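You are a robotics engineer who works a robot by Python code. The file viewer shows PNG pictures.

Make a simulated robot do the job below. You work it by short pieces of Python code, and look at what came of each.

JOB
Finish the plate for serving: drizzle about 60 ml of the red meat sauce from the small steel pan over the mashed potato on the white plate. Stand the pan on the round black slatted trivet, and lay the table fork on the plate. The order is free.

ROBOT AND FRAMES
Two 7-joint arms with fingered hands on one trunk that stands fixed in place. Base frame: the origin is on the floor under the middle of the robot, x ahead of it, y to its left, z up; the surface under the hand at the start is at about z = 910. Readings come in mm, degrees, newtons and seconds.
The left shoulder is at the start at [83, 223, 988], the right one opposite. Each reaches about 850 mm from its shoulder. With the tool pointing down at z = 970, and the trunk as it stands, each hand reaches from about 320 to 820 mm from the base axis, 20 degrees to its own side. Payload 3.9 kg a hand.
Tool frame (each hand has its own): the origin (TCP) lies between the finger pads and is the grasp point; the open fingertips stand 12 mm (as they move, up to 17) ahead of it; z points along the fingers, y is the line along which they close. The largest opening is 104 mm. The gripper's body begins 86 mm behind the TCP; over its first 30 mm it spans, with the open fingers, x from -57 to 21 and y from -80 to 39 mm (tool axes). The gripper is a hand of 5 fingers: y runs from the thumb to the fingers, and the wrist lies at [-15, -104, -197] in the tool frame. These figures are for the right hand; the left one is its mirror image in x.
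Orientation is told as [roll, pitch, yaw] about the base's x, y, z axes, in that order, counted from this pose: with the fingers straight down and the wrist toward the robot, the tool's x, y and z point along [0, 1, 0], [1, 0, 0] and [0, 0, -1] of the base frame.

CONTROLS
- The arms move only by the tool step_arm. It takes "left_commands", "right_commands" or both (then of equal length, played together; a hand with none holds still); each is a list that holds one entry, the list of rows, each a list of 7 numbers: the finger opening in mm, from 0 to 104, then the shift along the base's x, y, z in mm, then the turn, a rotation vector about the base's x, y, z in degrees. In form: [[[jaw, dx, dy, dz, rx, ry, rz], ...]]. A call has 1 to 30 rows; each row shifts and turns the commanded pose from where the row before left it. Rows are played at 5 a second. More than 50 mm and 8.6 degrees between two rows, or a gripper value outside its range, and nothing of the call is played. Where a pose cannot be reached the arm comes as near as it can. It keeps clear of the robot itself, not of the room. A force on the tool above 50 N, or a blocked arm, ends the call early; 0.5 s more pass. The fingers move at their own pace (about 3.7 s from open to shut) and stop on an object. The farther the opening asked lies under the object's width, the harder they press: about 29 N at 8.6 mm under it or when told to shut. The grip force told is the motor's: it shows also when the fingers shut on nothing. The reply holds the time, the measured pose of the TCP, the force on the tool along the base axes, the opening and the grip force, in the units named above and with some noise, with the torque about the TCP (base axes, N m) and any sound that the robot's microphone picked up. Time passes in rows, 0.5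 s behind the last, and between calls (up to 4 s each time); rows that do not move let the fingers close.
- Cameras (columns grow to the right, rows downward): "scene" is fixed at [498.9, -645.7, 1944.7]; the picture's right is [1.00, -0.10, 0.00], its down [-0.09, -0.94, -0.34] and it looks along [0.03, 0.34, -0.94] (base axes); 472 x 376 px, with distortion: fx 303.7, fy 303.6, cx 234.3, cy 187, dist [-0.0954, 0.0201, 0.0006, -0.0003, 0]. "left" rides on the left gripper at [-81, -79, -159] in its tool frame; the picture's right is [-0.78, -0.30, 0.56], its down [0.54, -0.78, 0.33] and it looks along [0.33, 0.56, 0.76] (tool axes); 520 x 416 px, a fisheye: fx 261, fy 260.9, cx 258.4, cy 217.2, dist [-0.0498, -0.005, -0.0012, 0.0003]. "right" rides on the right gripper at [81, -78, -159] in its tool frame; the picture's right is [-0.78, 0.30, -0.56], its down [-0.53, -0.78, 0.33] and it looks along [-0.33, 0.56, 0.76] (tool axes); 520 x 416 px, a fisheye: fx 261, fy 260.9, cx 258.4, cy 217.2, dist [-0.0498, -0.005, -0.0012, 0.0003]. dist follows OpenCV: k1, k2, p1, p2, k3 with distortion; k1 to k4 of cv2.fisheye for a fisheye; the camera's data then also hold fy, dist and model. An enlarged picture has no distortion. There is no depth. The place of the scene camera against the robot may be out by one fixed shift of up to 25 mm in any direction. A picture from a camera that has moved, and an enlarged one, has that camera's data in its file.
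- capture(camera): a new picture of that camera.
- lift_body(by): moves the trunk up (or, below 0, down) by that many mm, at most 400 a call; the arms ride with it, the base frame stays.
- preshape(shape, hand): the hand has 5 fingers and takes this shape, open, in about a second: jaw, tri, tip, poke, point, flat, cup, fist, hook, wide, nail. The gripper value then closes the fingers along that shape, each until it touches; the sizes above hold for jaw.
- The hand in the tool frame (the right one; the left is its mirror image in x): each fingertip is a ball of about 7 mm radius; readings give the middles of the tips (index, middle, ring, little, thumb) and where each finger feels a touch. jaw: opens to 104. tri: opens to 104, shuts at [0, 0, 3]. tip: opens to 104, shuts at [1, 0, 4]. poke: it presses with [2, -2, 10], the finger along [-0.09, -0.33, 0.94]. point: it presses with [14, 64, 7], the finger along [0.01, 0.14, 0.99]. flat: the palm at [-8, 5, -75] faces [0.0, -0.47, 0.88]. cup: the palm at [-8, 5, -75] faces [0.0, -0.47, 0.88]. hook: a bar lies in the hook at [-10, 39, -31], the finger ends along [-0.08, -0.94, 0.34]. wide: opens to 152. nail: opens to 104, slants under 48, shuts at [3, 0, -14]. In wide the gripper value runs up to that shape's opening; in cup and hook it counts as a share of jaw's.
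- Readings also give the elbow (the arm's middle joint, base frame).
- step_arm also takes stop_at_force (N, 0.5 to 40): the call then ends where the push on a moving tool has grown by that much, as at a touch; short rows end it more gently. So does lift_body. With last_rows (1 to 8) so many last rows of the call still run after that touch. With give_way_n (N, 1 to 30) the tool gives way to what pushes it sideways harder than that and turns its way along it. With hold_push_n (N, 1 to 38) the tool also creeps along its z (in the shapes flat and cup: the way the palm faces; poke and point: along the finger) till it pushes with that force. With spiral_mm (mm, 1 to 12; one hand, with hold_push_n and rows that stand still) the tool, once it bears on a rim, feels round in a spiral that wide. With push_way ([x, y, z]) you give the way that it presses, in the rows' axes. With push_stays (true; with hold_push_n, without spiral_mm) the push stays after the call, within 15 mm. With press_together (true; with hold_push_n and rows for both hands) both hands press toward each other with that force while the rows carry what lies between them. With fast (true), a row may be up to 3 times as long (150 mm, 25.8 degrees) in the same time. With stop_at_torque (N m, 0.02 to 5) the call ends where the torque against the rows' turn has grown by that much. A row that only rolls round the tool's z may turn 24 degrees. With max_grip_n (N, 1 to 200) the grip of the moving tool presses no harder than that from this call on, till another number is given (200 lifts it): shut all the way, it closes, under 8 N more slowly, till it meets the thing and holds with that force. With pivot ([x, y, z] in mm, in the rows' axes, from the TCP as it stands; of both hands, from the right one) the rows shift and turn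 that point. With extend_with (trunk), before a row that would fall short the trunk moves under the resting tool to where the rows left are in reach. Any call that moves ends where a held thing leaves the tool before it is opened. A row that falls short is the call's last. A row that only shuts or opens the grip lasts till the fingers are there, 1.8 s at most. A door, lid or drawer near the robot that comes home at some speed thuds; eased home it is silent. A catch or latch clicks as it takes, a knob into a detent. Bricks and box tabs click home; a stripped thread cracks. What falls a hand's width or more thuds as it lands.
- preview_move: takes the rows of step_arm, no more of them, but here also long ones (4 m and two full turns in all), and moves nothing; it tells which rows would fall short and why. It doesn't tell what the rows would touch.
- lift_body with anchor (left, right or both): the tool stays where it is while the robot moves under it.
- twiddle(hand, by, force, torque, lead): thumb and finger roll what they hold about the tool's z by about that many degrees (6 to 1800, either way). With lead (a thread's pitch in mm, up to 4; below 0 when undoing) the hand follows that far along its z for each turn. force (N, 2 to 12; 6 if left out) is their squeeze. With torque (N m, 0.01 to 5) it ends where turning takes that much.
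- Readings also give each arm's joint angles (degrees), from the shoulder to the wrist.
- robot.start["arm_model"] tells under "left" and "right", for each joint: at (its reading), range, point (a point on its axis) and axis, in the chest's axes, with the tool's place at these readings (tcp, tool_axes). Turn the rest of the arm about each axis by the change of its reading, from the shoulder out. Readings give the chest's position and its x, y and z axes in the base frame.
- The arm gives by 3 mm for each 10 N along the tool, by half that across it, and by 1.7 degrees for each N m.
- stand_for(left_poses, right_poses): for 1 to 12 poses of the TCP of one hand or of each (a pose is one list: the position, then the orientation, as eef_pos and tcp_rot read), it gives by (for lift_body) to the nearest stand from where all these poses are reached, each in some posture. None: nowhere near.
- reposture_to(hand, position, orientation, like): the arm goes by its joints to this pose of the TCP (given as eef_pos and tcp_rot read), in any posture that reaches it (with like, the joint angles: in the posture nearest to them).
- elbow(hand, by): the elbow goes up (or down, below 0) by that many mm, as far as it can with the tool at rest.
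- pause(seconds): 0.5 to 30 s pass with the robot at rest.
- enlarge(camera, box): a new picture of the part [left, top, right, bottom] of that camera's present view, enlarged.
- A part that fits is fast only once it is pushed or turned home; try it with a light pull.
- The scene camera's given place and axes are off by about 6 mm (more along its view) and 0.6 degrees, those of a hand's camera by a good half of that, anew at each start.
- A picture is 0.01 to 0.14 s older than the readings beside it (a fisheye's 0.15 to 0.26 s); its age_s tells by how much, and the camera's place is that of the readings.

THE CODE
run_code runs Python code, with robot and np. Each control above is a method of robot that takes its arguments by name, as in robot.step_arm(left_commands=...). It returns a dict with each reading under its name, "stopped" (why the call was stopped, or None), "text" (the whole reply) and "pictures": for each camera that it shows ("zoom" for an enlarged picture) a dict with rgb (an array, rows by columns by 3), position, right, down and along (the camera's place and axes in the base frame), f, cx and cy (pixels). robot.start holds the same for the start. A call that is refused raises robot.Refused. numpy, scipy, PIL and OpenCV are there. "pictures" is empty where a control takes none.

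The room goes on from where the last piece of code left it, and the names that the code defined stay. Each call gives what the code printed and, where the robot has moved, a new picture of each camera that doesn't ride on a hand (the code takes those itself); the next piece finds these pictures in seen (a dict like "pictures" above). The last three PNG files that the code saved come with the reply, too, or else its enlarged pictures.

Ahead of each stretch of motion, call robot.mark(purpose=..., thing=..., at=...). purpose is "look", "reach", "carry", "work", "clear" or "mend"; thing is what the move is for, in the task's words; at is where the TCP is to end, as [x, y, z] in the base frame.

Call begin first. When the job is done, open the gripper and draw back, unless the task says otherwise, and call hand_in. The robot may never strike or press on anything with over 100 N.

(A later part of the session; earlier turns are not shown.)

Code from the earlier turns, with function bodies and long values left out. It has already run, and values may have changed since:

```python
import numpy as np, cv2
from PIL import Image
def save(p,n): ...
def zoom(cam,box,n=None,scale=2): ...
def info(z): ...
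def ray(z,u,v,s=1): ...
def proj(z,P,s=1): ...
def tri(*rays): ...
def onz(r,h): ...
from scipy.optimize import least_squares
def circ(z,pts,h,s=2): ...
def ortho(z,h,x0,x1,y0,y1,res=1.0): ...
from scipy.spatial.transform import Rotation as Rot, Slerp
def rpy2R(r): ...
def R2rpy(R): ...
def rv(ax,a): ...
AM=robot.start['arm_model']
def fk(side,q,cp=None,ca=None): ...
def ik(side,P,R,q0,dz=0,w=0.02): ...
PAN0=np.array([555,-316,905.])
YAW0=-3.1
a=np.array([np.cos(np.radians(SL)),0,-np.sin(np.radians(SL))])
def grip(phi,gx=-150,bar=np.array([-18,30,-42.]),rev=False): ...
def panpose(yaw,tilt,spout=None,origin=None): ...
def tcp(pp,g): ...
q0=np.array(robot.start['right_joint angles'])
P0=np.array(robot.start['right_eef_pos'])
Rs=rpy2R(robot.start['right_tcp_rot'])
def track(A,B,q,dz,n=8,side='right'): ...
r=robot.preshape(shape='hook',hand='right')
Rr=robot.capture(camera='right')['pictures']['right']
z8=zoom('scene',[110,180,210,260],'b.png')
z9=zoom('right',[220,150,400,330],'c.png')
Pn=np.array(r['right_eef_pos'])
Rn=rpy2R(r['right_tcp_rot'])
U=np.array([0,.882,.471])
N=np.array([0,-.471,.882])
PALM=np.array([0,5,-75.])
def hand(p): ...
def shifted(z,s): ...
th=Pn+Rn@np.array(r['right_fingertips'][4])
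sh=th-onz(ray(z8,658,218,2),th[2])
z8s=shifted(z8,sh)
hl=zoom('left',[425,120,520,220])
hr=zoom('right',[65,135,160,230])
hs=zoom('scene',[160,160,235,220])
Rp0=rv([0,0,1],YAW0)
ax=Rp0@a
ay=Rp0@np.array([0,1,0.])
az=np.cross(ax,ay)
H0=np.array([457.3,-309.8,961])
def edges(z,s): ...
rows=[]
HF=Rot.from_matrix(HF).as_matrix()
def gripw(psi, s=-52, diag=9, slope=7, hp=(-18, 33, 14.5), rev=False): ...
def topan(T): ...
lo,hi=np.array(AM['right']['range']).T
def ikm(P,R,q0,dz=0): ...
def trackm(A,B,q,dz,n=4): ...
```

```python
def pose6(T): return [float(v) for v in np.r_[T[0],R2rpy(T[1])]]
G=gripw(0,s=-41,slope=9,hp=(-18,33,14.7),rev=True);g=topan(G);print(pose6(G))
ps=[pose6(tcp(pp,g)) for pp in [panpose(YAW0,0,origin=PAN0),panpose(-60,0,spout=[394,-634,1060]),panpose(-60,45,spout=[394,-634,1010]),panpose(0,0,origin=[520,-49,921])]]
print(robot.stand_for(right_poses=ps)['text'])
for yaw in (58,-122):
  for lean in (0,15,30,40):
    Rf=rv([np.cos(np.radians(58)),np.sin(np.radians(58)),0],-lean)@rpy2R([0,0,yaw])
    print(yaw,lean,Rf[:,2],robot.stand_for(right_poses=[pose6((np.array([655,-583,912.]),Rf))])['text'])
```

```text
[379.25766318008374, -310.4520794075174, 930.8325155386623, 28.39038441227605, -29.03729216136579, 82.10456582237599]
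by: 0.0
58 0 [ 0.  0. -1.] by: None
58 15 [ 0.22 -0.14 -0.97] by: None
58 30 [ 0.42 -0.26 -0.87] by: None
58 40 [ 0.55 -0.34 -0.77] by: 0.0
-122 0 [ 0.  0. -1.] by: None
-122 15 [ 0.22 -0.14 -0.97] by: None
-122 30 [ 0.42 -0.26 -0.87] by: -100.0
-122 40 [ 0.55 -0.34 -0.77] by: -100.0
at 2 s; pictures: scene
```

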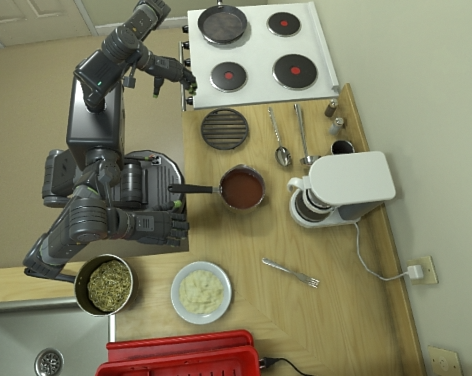

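```python
robot.mark(purpose='reach',thing='small steel pan',at=[379,-310,931])
r=robot.lift_body(by=200,anchor='right');print(r['text'])
```

```text
time_s: 5.2
left_eef_pos: [365.3, -44.6, 1347.8]
left_tcp_rot: [0.3, 0.2, -0.2]
left_contact_force: [0.7, 0.5, 0.5]
left_ft_torque: [-0.03, -0.01, 0.01]
left_gripper_width: 103.4
left_gripper_force: 0.0
left_shape: jaw
left_fingertips: [[-6.2, 57.9, 3.8], [10.5, 59.5, 3.2], [28.0, 59.7, 0.0], [42.6, 56.7, -19.1], [-0.6, -58.4, 2.4]]
left_joint angles: [126.2, 5.7, -64.4, 85.5, 85.9, -115.2, 78.3]
left_elbow: [276.2, 237.3, 1399.8]
right_eef_pos: [322.5, -467.7, 1158.5]
right_tcp_rot: [0.1, 0.1, 0.1]
right_contact_force: [1.2, 0.2, 0.0]
right_ft_torque: [0.0, -0.02, -0.02]
right_gripper_width: 39.8
right_gripper_force: 0.0
right_shape: hook
right_fingertips: [[8.4, 34.0, -16.4], [-10.7, 36.8, -9.8], [-28.1, 31.3, -14.7], [-45.2, 21.4, -30.8], [49.5, 48.6, -41.7]]
right_joint angles: [64.3, 109.5, -40.0, 117.7, 100.3, -71.3, 15.3]
right_elbow: [-64.1, -536.5, 1264.5]
trunk travel left (down, up): [-321.0, 70.0]
chest position: [-23.6, -3.8, 1205.9]
chest axes: [[0.9998, 0.0, -0.0196], [0.0, 1.0, 0.0024], [0.0196, -0.0024, 0.9998]]
at 5 s; pictures: scene
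```

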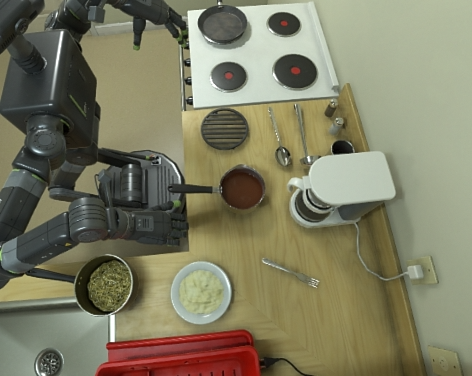

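```python
S=r
def ikm(P,R,q0,dz=0,cp=None,ca=None):
    cp=np.array(S['chest position'] if cp is None else cp);ca=S['chest axes'] if ca is None else ca
    def f(q):
        p,r,_=fk('right',q,cp,ca);m=np.minimum(q-lo,hi-q)
        return np.r_[p-P,5*np.degrees(Rot.from_matrix(r@R.T).as_rotvec()),0.003*(q-q0),0.5*np.exp(-m/12)]
    s=least_squares(f,q0);return s.x,np.minimum(s.x-lo,hi-s.x).min(),fk('right',s.x,cp,ca)[2]
def cur(): return np.array(S['right_eef_pos'],float),rpy2R(S['right_tcp_rot'])
for rev,psi,yp,yt in [(False,0,0,85),(False,15,0,75),(True,0,-60,0),(True,0,-60,25),(True,-10,-60,15)]:
    g=topan(gripw(psi,rev=rev,s=-41 if rev else -52,slope=9));print('rev',rev,'psi',psi)
    A=cur();q=np.array(S['right_joint angles'])
    for nm,pp in [('pick',panpose(YAW0,0,origin=PAN0)),('over',panpose(yp,0,spout=[394,-634,1060])),('pour',panpose(yp,38,spout=[394,-634,1010])),('triv',panpose(yt,0,origin=[520,-49,921]))]:
        B=tcp(pp,g);q,e,pts=trackm(A,B,q,0);A=B
        print('  ',nm,B[0].round(),q.round(),round(e,1),'elb',pts[3].round(),'wr',pts[5].round())
def rows_to(A,B,jaw,n):
    d=(B[0]-A[0])/n;w=np.degrees(Rot.from_matrix(B[1]@A[1].T).as_rotvec())/n
    return [[float(jaw),*map(float,d),*map(float,w)] for _ in range(n)]
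G=gripw(0,s=-41,slope=9,hp=(-18,33,14.7),rev=True);g=topan(G)
way=[cur(),(G[0]+[0,13,70],G[1]),G]+[tcp(pp,g) for pp in [panpose(YAW0,0,origin=PAN0+[0,0,80]),panpose(-60,0,spout=[394,-634,1060]),panpose(-60,50,spout=[394,-634,1010]),panpose(-60,0,spout=[394,-634,1060]),panpose(15,0,origin=[520,-49,980]),panpose(15,0,origin=[520,-49,921])]]
rows=sum([rows_to(A,B,104,1) for A,B in zip(way[:-1],way[1:])],[])
print(robot.preview_move(right_commands=[rows])['text'])
L=robot.capture(camera='left')['pictures']['left'];Image.fromarray(L['rgb']).resize((1040,832),Image.BICUBIC).save('a.png')
```

```text
rev False psi 0
   pick [ 418. -303.  920.] [ 104.   20. -138.  102.   78. -107.  159.] 5.4 elb [ 323. -324. 1261.] wr [ 400. -121. 1049.]
   over [ 257. -713. 1000.] [  96.  108. -108.  113.   19.  -85.   93.] 1.8 elb [ -68. -542. 1192.] wr [ 229. -533. 1129.]
   pour [ 257. -734. 1011.] [  76.   95. -117.  106.  -15. -105.  117.] 9.8 elb [   3. -553. 1199.] wr [ 229. -512. 1002.]
   triv [ 502. -185.  936.] [  74.   53. -100.  123.    2.  -69.   87.] 9.1 elb [ 220. -473. 1141.] wr [ 320. -197. 1065.]
rev False psi 15
   pick [ 420. -290.  922.] [ 106.   29. -131.  104.   80. -102.  157.] 8.7 elb [ 304. -368. 1268.] wr [ 411. -145. 1093.]
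   over [ 258. -700. 1002.] [ 101.  107. -103.  108.   36.  -88.   85.] 7.7 elb [ -61. -543. 1188.] wr [ 241. -556. 1173.]
   pour [ 258. -722. 1005.] [  79.   98. -109.  111.   -2. -100.  113.] 14.6 elb [ -15. -552. 1205.] wr [ 241. -503. 1051.]
   triv [ 467. -176.  938.] [  89.   44. -108.  124.   28.  -84.   98.] 6.5 elb [ 263. -440. 1190.] wr [ 323. -154. 1109.]
rev True psi 0
   pick [ 379. -310.  931.] [ 51.  58. -59.  65. 142. -98. -79.] 17.4 elb [ 166. -494. 1093.] wr [ 461. -496. 1026.]
   over [ 229. -526. 1011.] [-39.  52.  63.  85. 131. -92. -52.] 18.9 elb [-100. -493. 1055.] wr [ 119. -696. 1106.]
   pour [ 219. -532. 1026.] [ -47.   65.   69.   93.  111. -101.  -27.] 14.4 elb [ -69. -530. 1120.] wr [ 193. -654. 1212.]
   triv [344. -53. 947.] [ 32.  29. -31.  96. 109. -84. -43.] 25.1 elb [ 180. -376.  965.] wr [ 436. -233. 1041.]
rev True psi 0
   pick [ 379. -310.  931.] [ 51.  58. -59.  65. 142. -98. -79.] 17.4 elb [ 166. -494. 1093.] wr [ 461. -496. 1026.]
   over [ 229. -526. 1011.] [-39.  52.  63.  85. 131. -92. -52.] 18.9 elb [-100. -493. 1055.] wr [ 119. -696. 1106.]
   pour [ 219. -532. 1026.] [ -47.   65.   69.   93.  111. -101.  -27.] 14.4 elb [ -69. -530. 1120.] wr [ 193. -654. 1212.]
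   triv [ 362. -127.  947.] [ -84.  150.   47.   72.  179.  -86. -101.] -18.3 elb [ 307. -375. 1216.] wr [ 522. -252. 1042.]
rev True psi -10
   pick [ 379. -319.  932.] [ 60.  60. -68.  68. 138. -96. -76.] 18.8 elb [ 175. -498. 1117.] wr [ 471. -482. 1055.]
   over [ 222. -531. 1012.] [ 114.  119. -110.   85.  141.  -85.  -59.] 6.8 elb [-111. -521. 1144.] wr [ 135. -697. 1135.]
   pour [ 214. -535. 1032.] [ 85. 107. -83.  91. 121. -92. -31.] 23.1 elb [ -62. -543. 1216.] wr [ 223. -646. 1227.]
   triv [ 354. -107.  948.] [ 68.  41. -79.  84. 136. -83. -63.] 26.6 elb [ 258. -423. 1107.] wr [ 491. -233. 1071.]
every row is in reach
right fingertips at the last pose, as now bent (base frame): [[348.0, -76.0, 981.0], [360.0, -64.0, 970.0], [377.0, -64.0, 964.0], [403.0, -72.0, 964.0], [326.0, -87.0, 1025.0]]
at 5 s; pictures: scene, a.png
```

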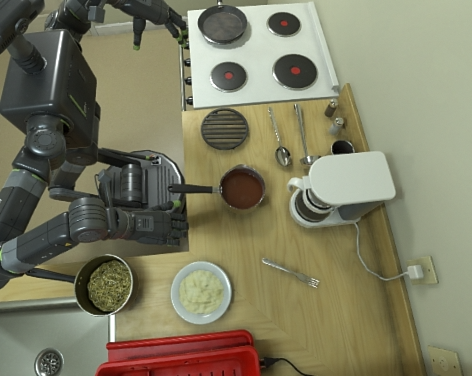

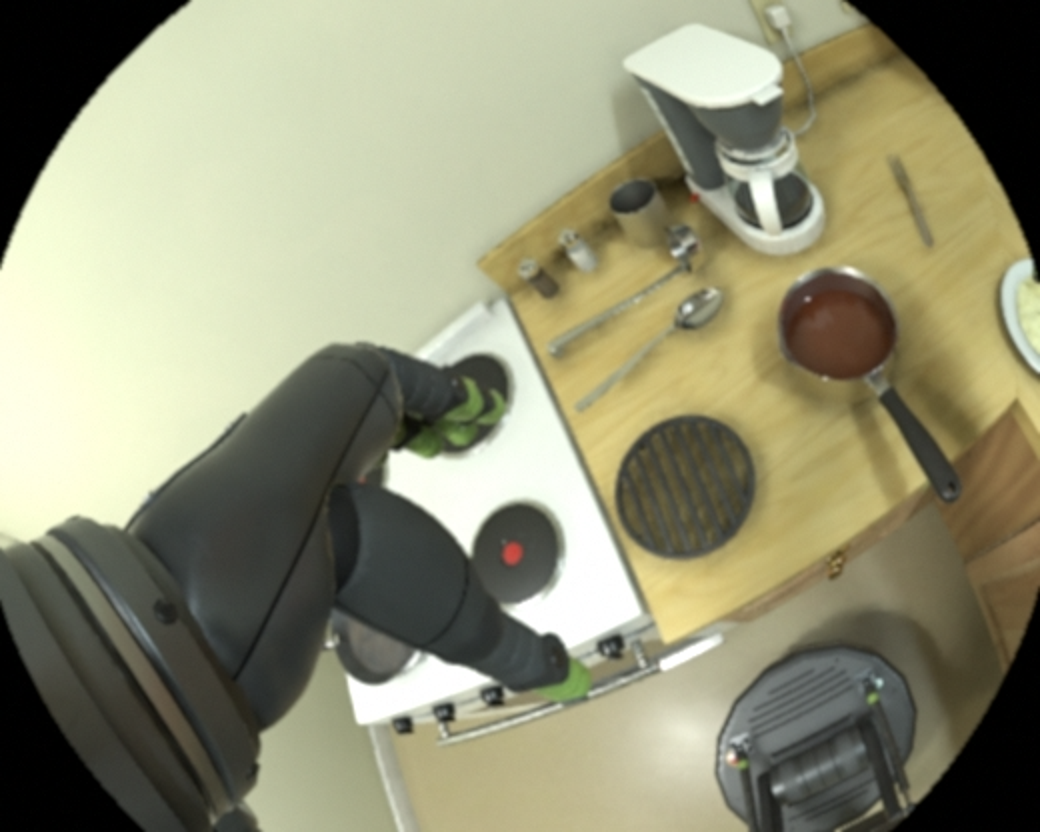

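```python
G=gripw(-5,s=-41,slope=9,hp=(-18,33,14.7),rev=True);g=topan(G)
uW=G[1]@U;nW=G[1]@N
CMD=cur()
def ease(n):
    t=np.linspace(0,1,n+1)[1:];return 0.5*(1-np.cos(np.pi*t))*0.7+0.3*t
def line(A,B,n,ts=None):
    sl=Slerp([0,1],Rot.from_matrix([A[1],B[1]]))
    return [(A[0]+(B[0]-A[0])*t,sl(min(t,1)).as_matrix()) for t in (ease(n) if ts is None else ts)]
def mkrows(poses,jaw,start=None):
    A=CMD if start is None else start;rows=[]
    for i,B in enumerate(poses):
        rows+=rows_to(A,B,jaw[i] if np.ndim(jaw) else jaw,1);A=B
    return rows
def brief(r):
    print('\n'.join(l for l in r['text'].split('\n') if not l.startswith('left_') and not l.startswith('chest axes') and not l.startswith('trunk')))
def go(poses,jaw,**kw):
    global S,CMD
    rows=mkrows(poses,jaw)
    S=robot.step_arm(right_commands=[rows],**kw)
    CMD=poses[-1] if not S['stopped'] else cur()
    brief(S);print('stopped',S['stopped'],'| aim',np.array(pose6(poses[-1])))
    return S
Hov=(G[0]+uW*15-nW*55,G[1])
robot.mark(purpose='reach',thing='small steel pan',at=[float(v) for v in G[0]])
go(line(CMD,Hov,17),104)
y1=zoom('scene',[150,140,280,244],'a.png');y2=zoom('left',[380,125,520,265],'b.png')
Rr=robot.capture(camera='right')['pictures']['right'];Image.fromarray(Rr['rgb']).resize((1040,832),Image.BICUBIC).save('c.png')
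```

```text
time_s: 9.7
right_eef_pos: [401.9, -294.5, 983.6]
right_tcp_rot: [28.2, -24.1, 83.4]
right_contact_force: [-0.2, -0.8, 0.1]
right_ft_torque: [0.0, -0.02, 0.01]
right_gripper_width: 39.8
right_gripper_force: 0.1
right_shape: hook
right_fingertips: [[8.4, 34.0, -16.4], [-10.7, 36.8, -9.8], [-28.1, 31.3, -14.7], [-45.2, 21.4, -30.8], [49.5, 48.6, -41.7]]
right_joint angles: [62.1, 57.7, -63.6, 68.8, 141.1, -96.9, -69.8]
right_elbow: [185.2, -490.6, 1121.0]
right joints allow a turn about the tool's z of: [240.0, -30.0]
chest position: [-23.6, -3.2, 1207.7]
stopped None | aim [ 400.82 -296.45  980.86   28.01  -24.24   83.65]
at 10 s; pictures: scene, a.png, b.png, c.png
```

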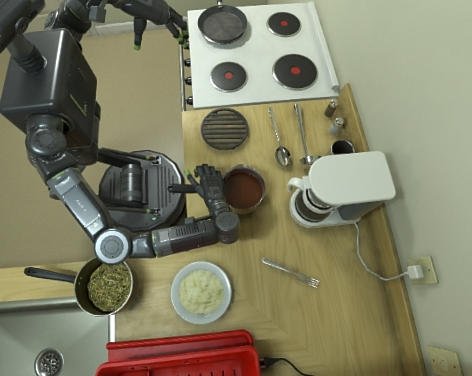

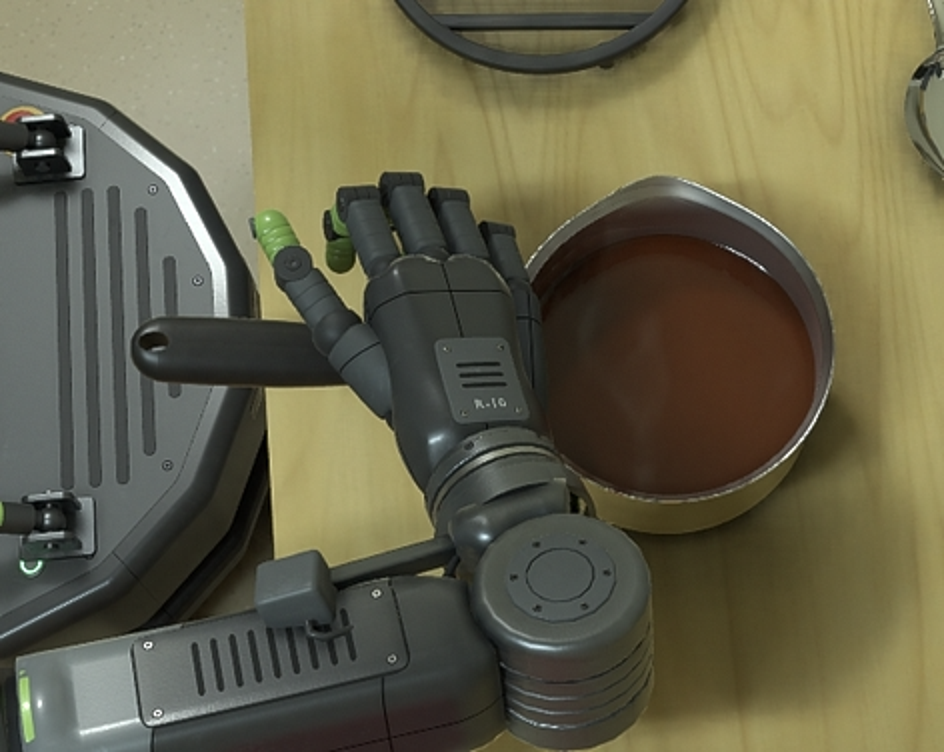

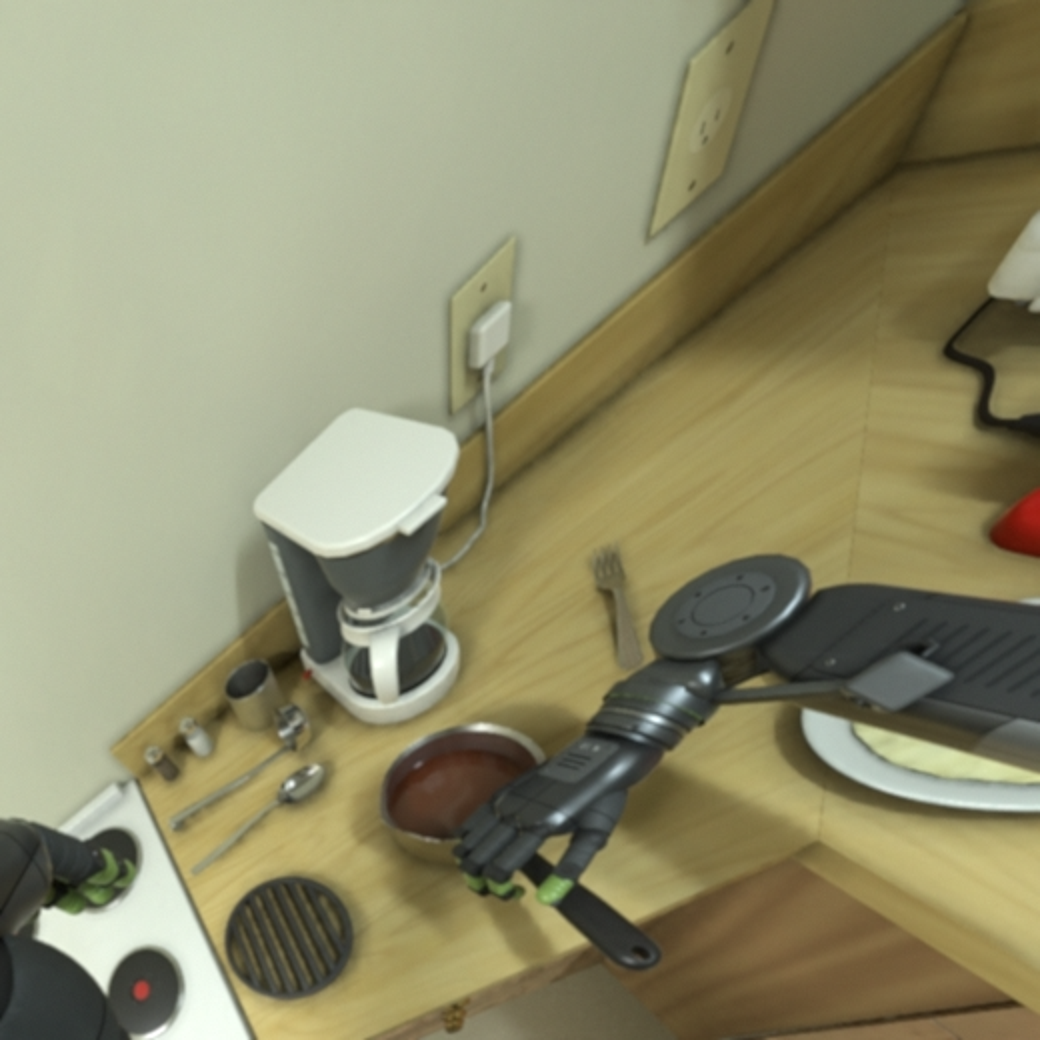

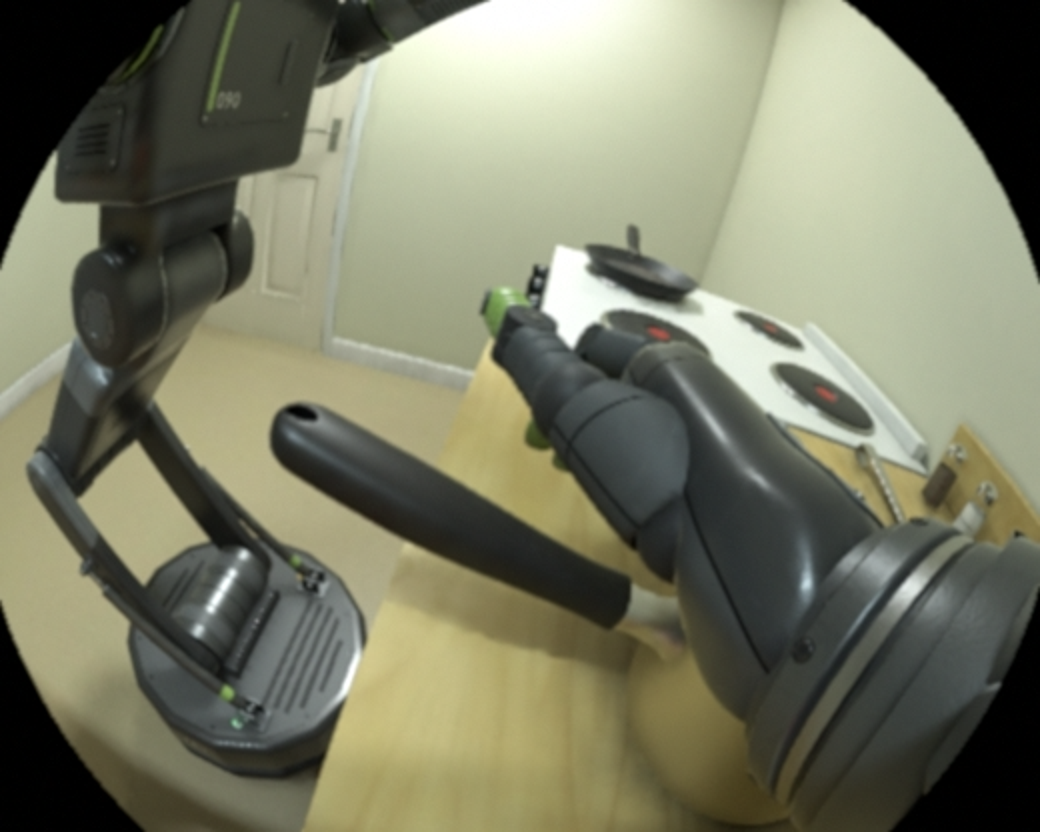

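```python
hr2=zoom('right',[125,150,355,380],'a.png');hl2=zoom('left',[415,165,505,255]);hs2=zoom('scene',[160,155,235,215])
rows=[]
for z in (hl2,hr2):
    im=np.array([edges(z,s)[1] for s in np.arange(-160,30,0.2)]).transpose(1,0,2)[::2]
    w=edges(z,0)[2];print(w@ay,w@az);im[140,::8]=(255,0,0);rows.append(im)
Image.fromarray(np.vstack(rows).clip(0,255).astype(np.uint8)).save('b.png')
Pn,Rn=cur();tips=np.array(S['right_fingertips'])@Rn.T+Pn
print(tips);print(proj(y1,tips,2));print(proj(y2,tips,2))
print('scene off',tips[4]-onz(ray(y1,270,228,2),tips[4][2]),tips[0]-onz(ray(y1,340,257,2),tips[0][2]))
for u in (35,20,0,-20,-40):
    for n in (0,-12,-22):
        p=G[0]+G[1]@(PALM+HF@np.array([-59,u,n]));print(u,n,p.round(),round(np.linalg.norm(p[:2]-PAN0[:2]),1),end=' | ')
    print()
Image.fromarray(hl2['rgb']).resize((1040,1040),Image.BICUBIC).save('c.png')
```

```text
0.9399850291505069 -0.34121568687989806
0.7032416514116844 0.7109508982480908
[[ 404.95 -271.18 1014.3 ]
 [ 419.56 -264.2  1001.89]
 [ 436.7  -269.63  996.09]
 [ 457.9  -283.69  997.62]
 [ 380.42 -272.08 1058.34]]
[[330.13 283.33]
 [363.97 276.3 ]
 [402.62 288.34]
 [449.79 311.12]
 [262.17 253.72]]
[[520.72 890.5 ]
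 [499.67 887.13]
 [491.84 873.23]
 [490.72 849.69]
 [552.46 894.9 ]]
scene off [ -3.98 -11.88   0.04] [ -5.25 -12.58   0.  ]
35 0 [ 461. -301.  968.] 95.4 | 35 -12 [ 466. -300.  979.] 90.5 | 35 -22 [ 470. -300.  988.] 86.5 | 
20 0 [ 462. -316.  968.] 92.5 | 20 -12 [ 468. -315.  979.] 87.4 | 20 -22 [ 472. -314.  988.] 83.2 | 
0 0 [ 465. -336.  969.] 92.4 | 0 -12 [ 470. -335.  979.] 87.3 | 0 -22 [ 474. -334.  988.] 83.0 | 
-20 0 [ 467. -356.  969.] 96.5 | -20 -12 [ 472. -355.  980.] 91.6 | -20 -22 [ 476. -354.  989.] 87.5 | 
-40 0 [ 469. -375.  969.] 104.4 | -40 -12 [ 474. -375.  980.] 99.8 | -40 -22 [ 479. -374.  989.] 96.0 |
at 10 s; pictures: a.png, b.png, c.png
```

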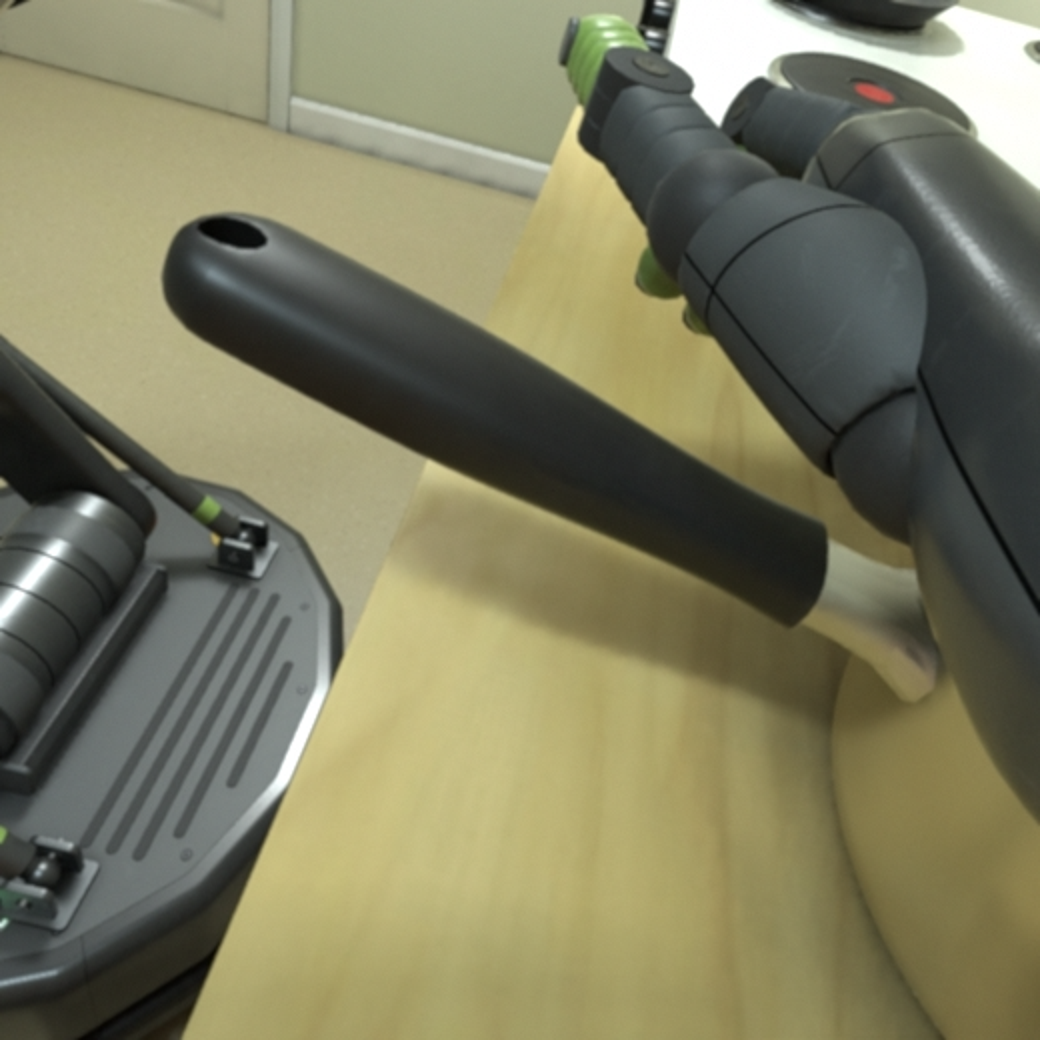

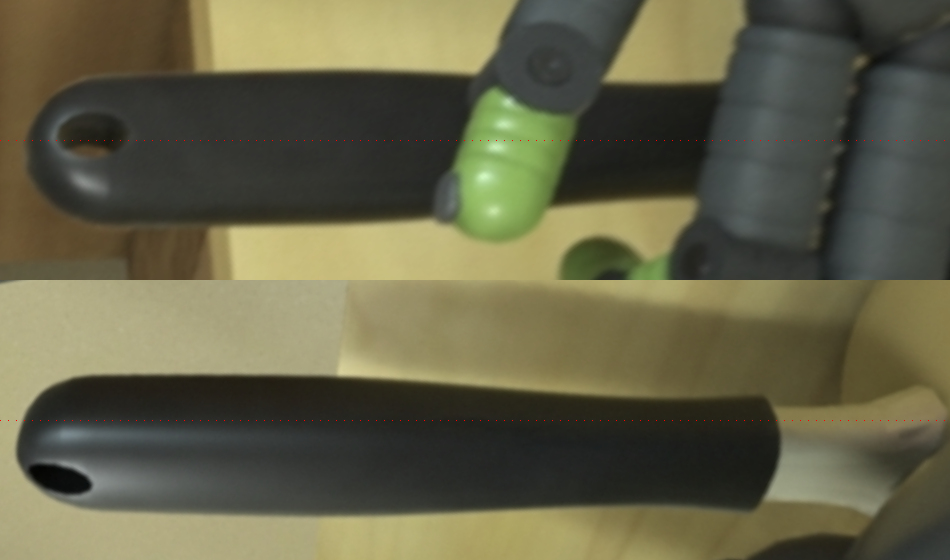

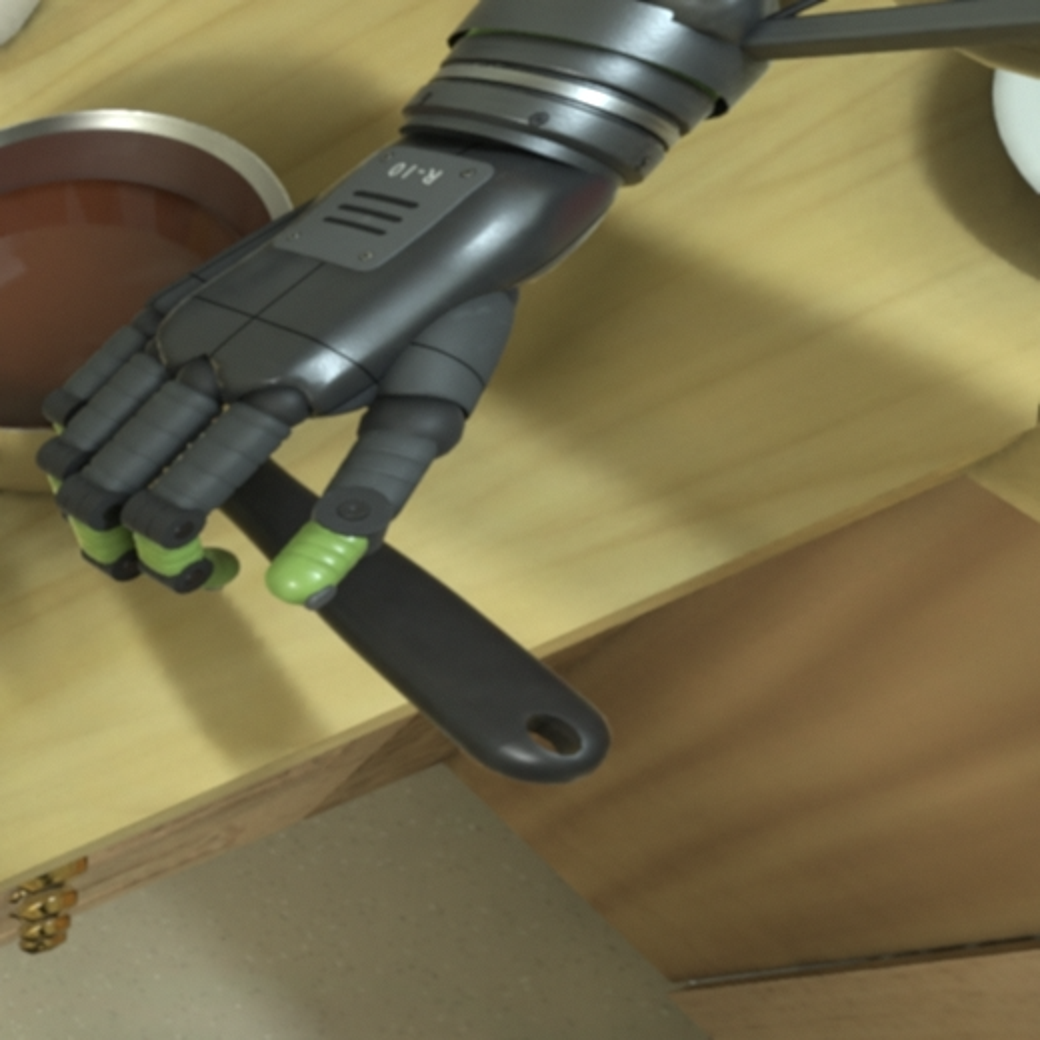

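```python
print(hr2['position'],Pn+Rn@np.array([81,-78,-159]))
def mark_img(z,Ps,s=2,rad=None,col=(255,0,0)):
    im=cv2.resize(z['rgb'],None,fx=s,fy=s,interpolation=cv2.INTER_CUBIC)
    for P in Ps:
        if rad:
            v=P-z['position'];v/=np.linalg.norm(v);e1=np.cross(v,[1,0,0]);e1/=np.linalg.norm(e1);e2=np.cross(v,e1)
            t=np.linspace(0,2*np.pi,40)[:,None];uv=proj(z,P+rad*(np.cos(t)*e1+np.sin(t)*e2),s)
            cv2.polylines(im,[np.round(uv*16).astype(np.int32)],True,col,1,cv2.LINE_AA,4)
        else:
            u,v=proj(z,P,s)[0];cv2.circle(im,(int(round(u)),int(round(v))),1,col,-1)
    return im
SO=np.array([-4.5,-12,0])
Image.fromarray(mark_img(shifted(hs2,SO),tips,rad=7)).save('a.png')
Image.fromarray(mark_img(hl2,tips,rad=7)[350:750,0:500]).save('b.png')
Image.fromarray(mark_img(hr2,tips,rad=7)[0:450,450:900]).save('c.png')
```

```text
[ 388.4 -437.9 1114.2] [ 389.07 -438.03 1114.6 ]
at 10 s; pictures: a.png, b.png, c.png
```

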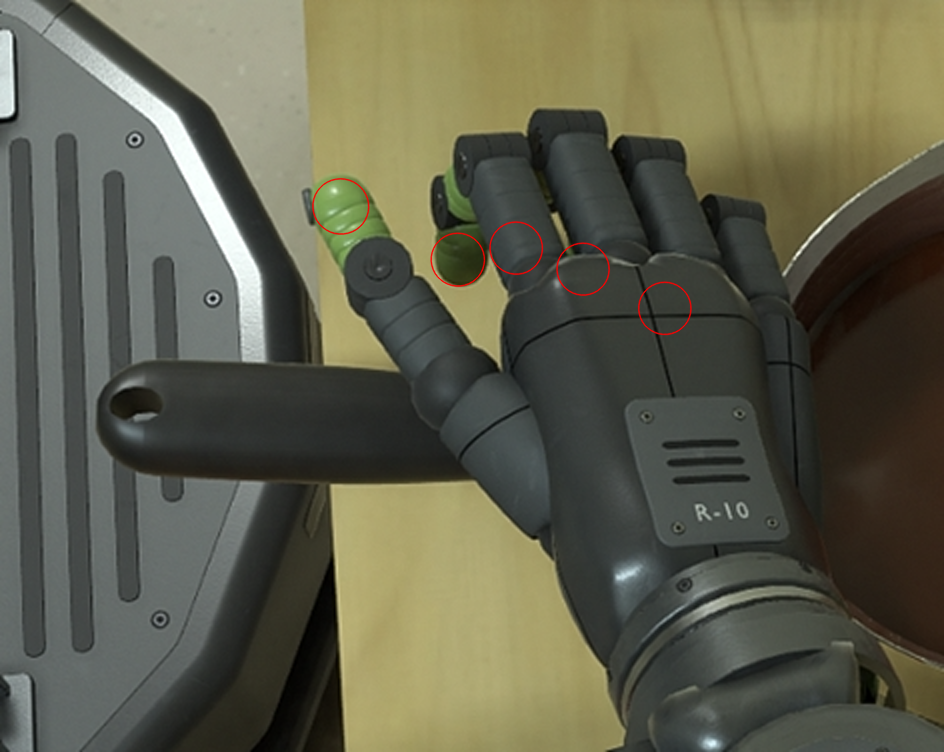

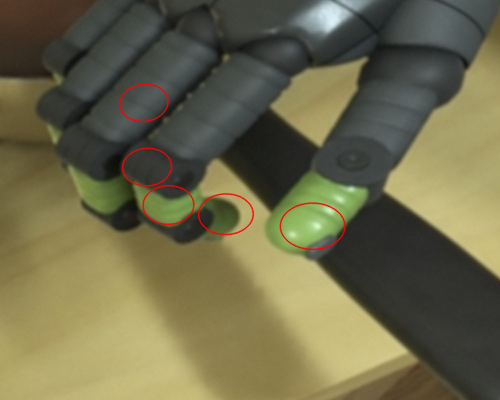

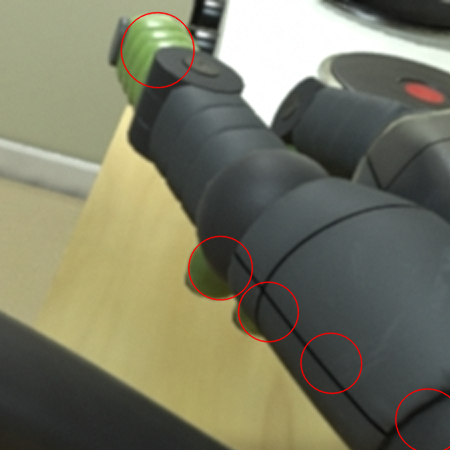

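```python
H0=np.array([457.3,-309.8,961])+6.5*az-1.0*ax
PAN0=np.array([555,-315.5,910.])
G=gripw(-5,s=-41,slope=10,hp=(-18,33,15.5),rev=True);g=topan(G);uW=G[1]@U;nW=G[1]@N
offs=[(16,48),(17,41),(18,34),(18,27),(18,21),(18,16),(17.5,11),(17,7),(15.5,4),(13,2),(10,1.2),(7,1),(4,1),(2,1),(0,1)]
poses=[(G[0]+uW*u-nW*n,G[1]) for u,n in offs]
print(CMD[0],poses[0][0])
go(poses,104,stop_at_force=2.5)
y1=zoom('scene',[160,155,235,215],'a.png');y2=zoom('left',[415,165,505,255],'b.png');y3=zoom('right',[145,100,375,330],'c.png')
```

```text
[ 400.82 -296.45  980.86] [ 398.98 -295.87  982.11]
time_s: 13.4
right_eef_pos: [379.9, -311.4, 942.4]
right_tcp_rot: [28.9, -24.2, 83.2]
right_contact_force: [0.5, 1.1, 1.1]
right_ft_torque: [-0.03, -0.02, -0.03]
right_gripper_width: 39.8
right_gripper_force: 0.0
right_shape: hook
right_fingertips: [[8.4, 34.0, -16.4], [-10.7, 36.8, -9.8], [-28.1, 31.3, -14.7], [-46.9, 20.3, -30.8], [49.5, 48.6, -41.7]]
right_touch: [-, -, -, [-49.5, 32.3, -57.1], -]
right_joint angles: [56.0, 59.5, -63.2, 68.2, 140.5, -96.8, -75.5]
right_elbow: [170.8, -493.8, 1110.6]
right joints allow a turn about the tool's z of: [250.0, -30.0]
chest position: [-23.8, -3.1, 1207.7]
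stopped None | aim [ 380.1  -314.69  940.23   29.09  -24.16   83.13]
at 13 s; pictures: scene, a.png, b.png, c.png
```

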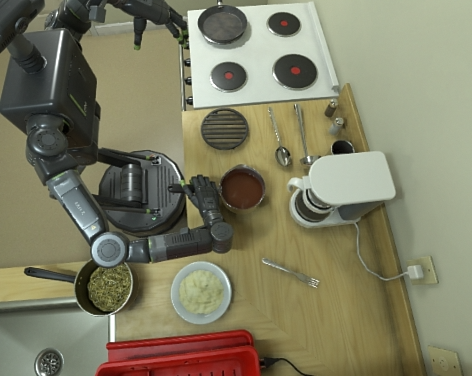

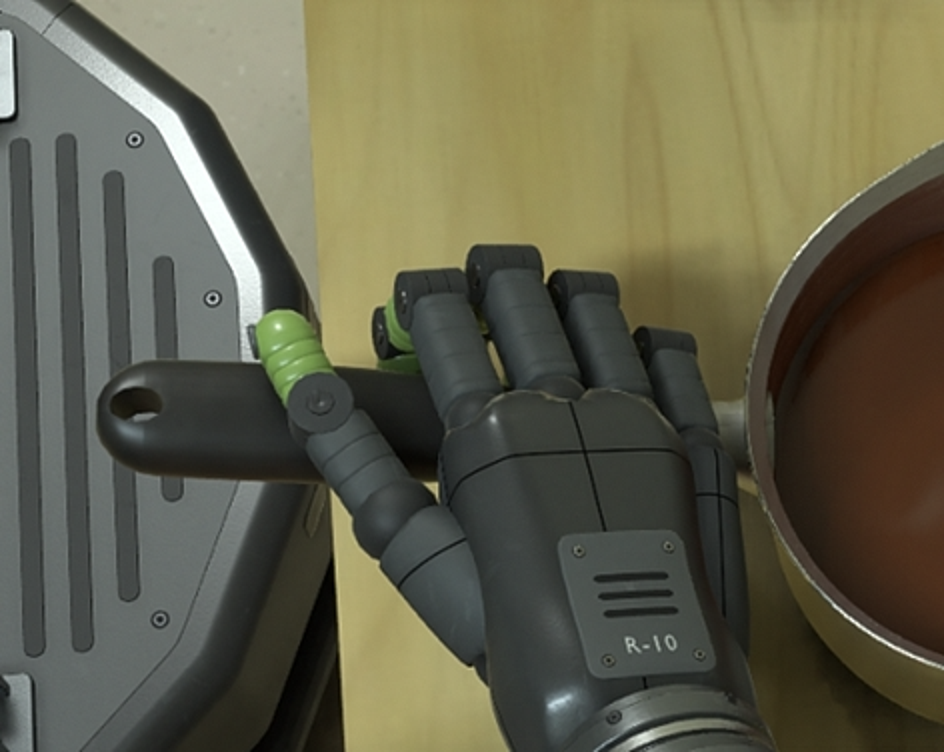

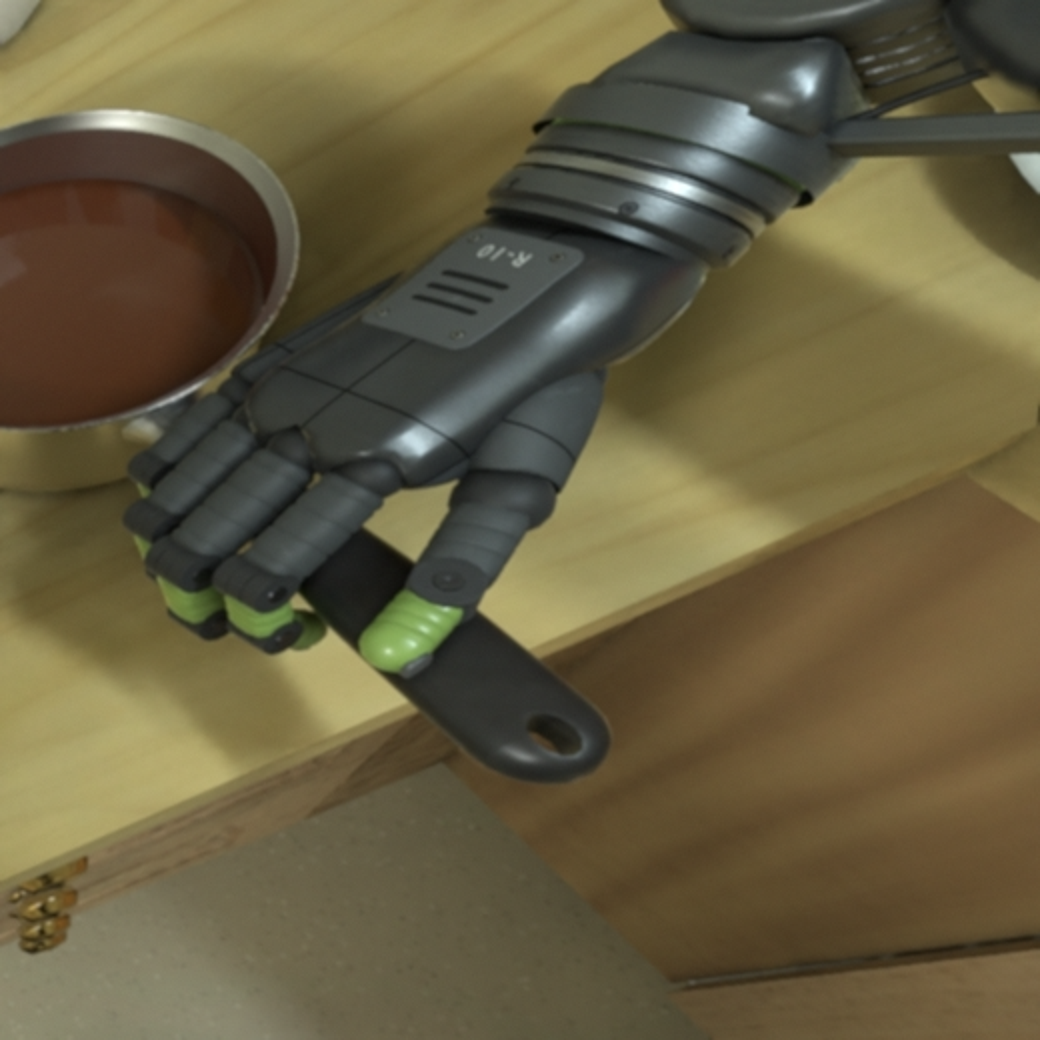

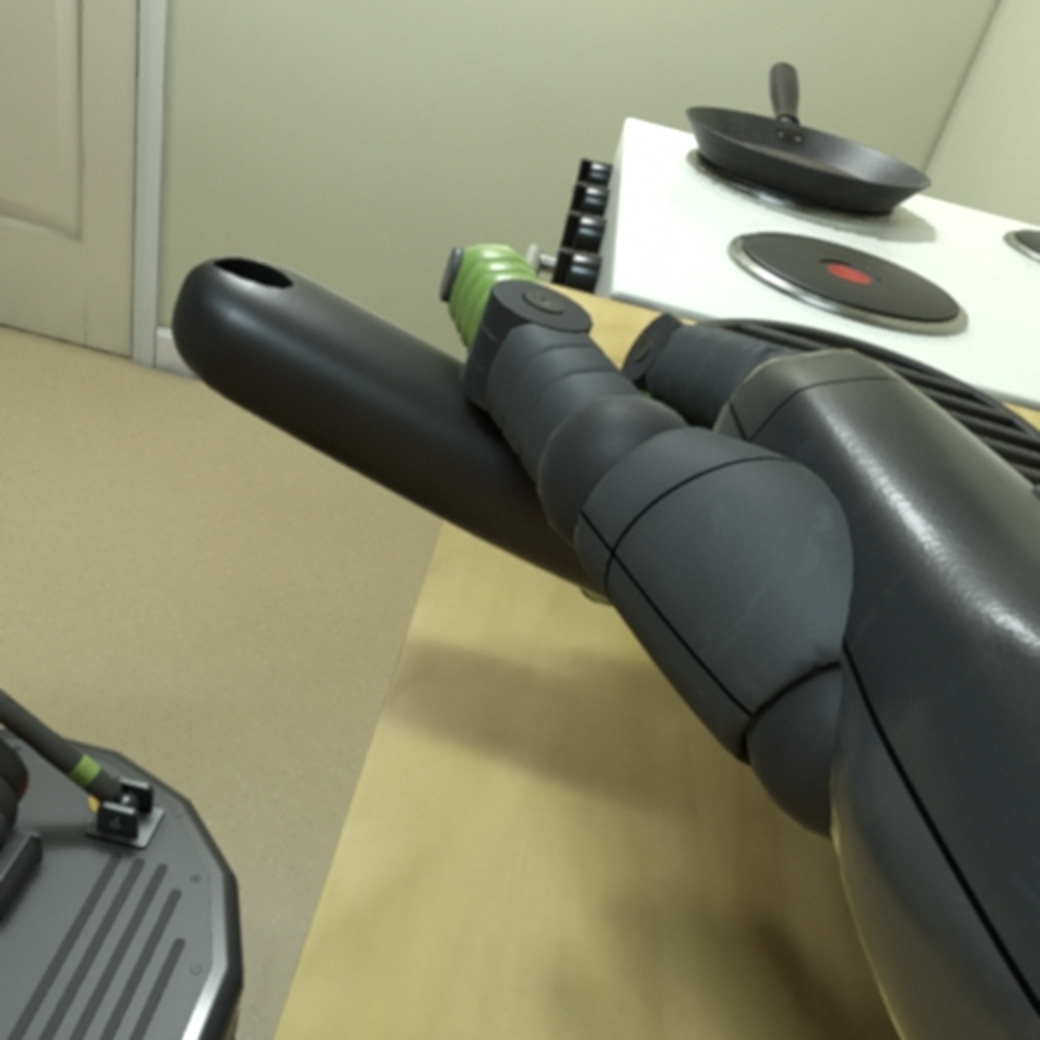

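```python
go([CMD]*4,0)
y1=zoom('scene',[160,155,235,215],'a.png');y2=zoom('left',[415,165,505,255],'b.png');y3=zoom('right',[145,100,375,330],'c.png')
```

```text
time_s: 16.0
right_eef_pos: [380.0, -311.9, 942.2]
right_tcp_rot: [29.0, -24.3, 83.0]
right_contact_force: [-0.7, 0.1, 0.5]
right_mean force: [-0.78, 0.08, 0.02]
right_ft_torque: [0.13, 0.05, 0.02]
right_gripper_width: 14.7
right_gripper_force: 29.2
right_shape: hook
right_fingertips: [[6.9, 9.6, -34.4], [-10.1, 1.9, -42.0], [-27.7, -3.0, -50.3], [-44.9, 9.4, -38.3], [39.1, 51.9, -44.0]]
right_touch: [[9.4, 11.0, -40.3], [-9.4, 5.0, -46.3], [-26.4, -0.2, -53.7], [-49.2, 22.0, -66.2], [31.8, 13.8, -56.6]]
right_joint angles: [55.8, 59.5, -63.2, 68.2, 140.7, -96.8, -75.6]
right_elbow: [168.9, -496.6, 1111.5]
right joints allow a turn about the tool's z of: [250.0, -30.0]
chest position: [-23.6, -3.5, 1207.7]
stopped None | aim [ 380.1  -314.69  940.23   29.09  -24.16   83.13]
at 16 s; pictures: scene, a.png, b.png, c.png
```

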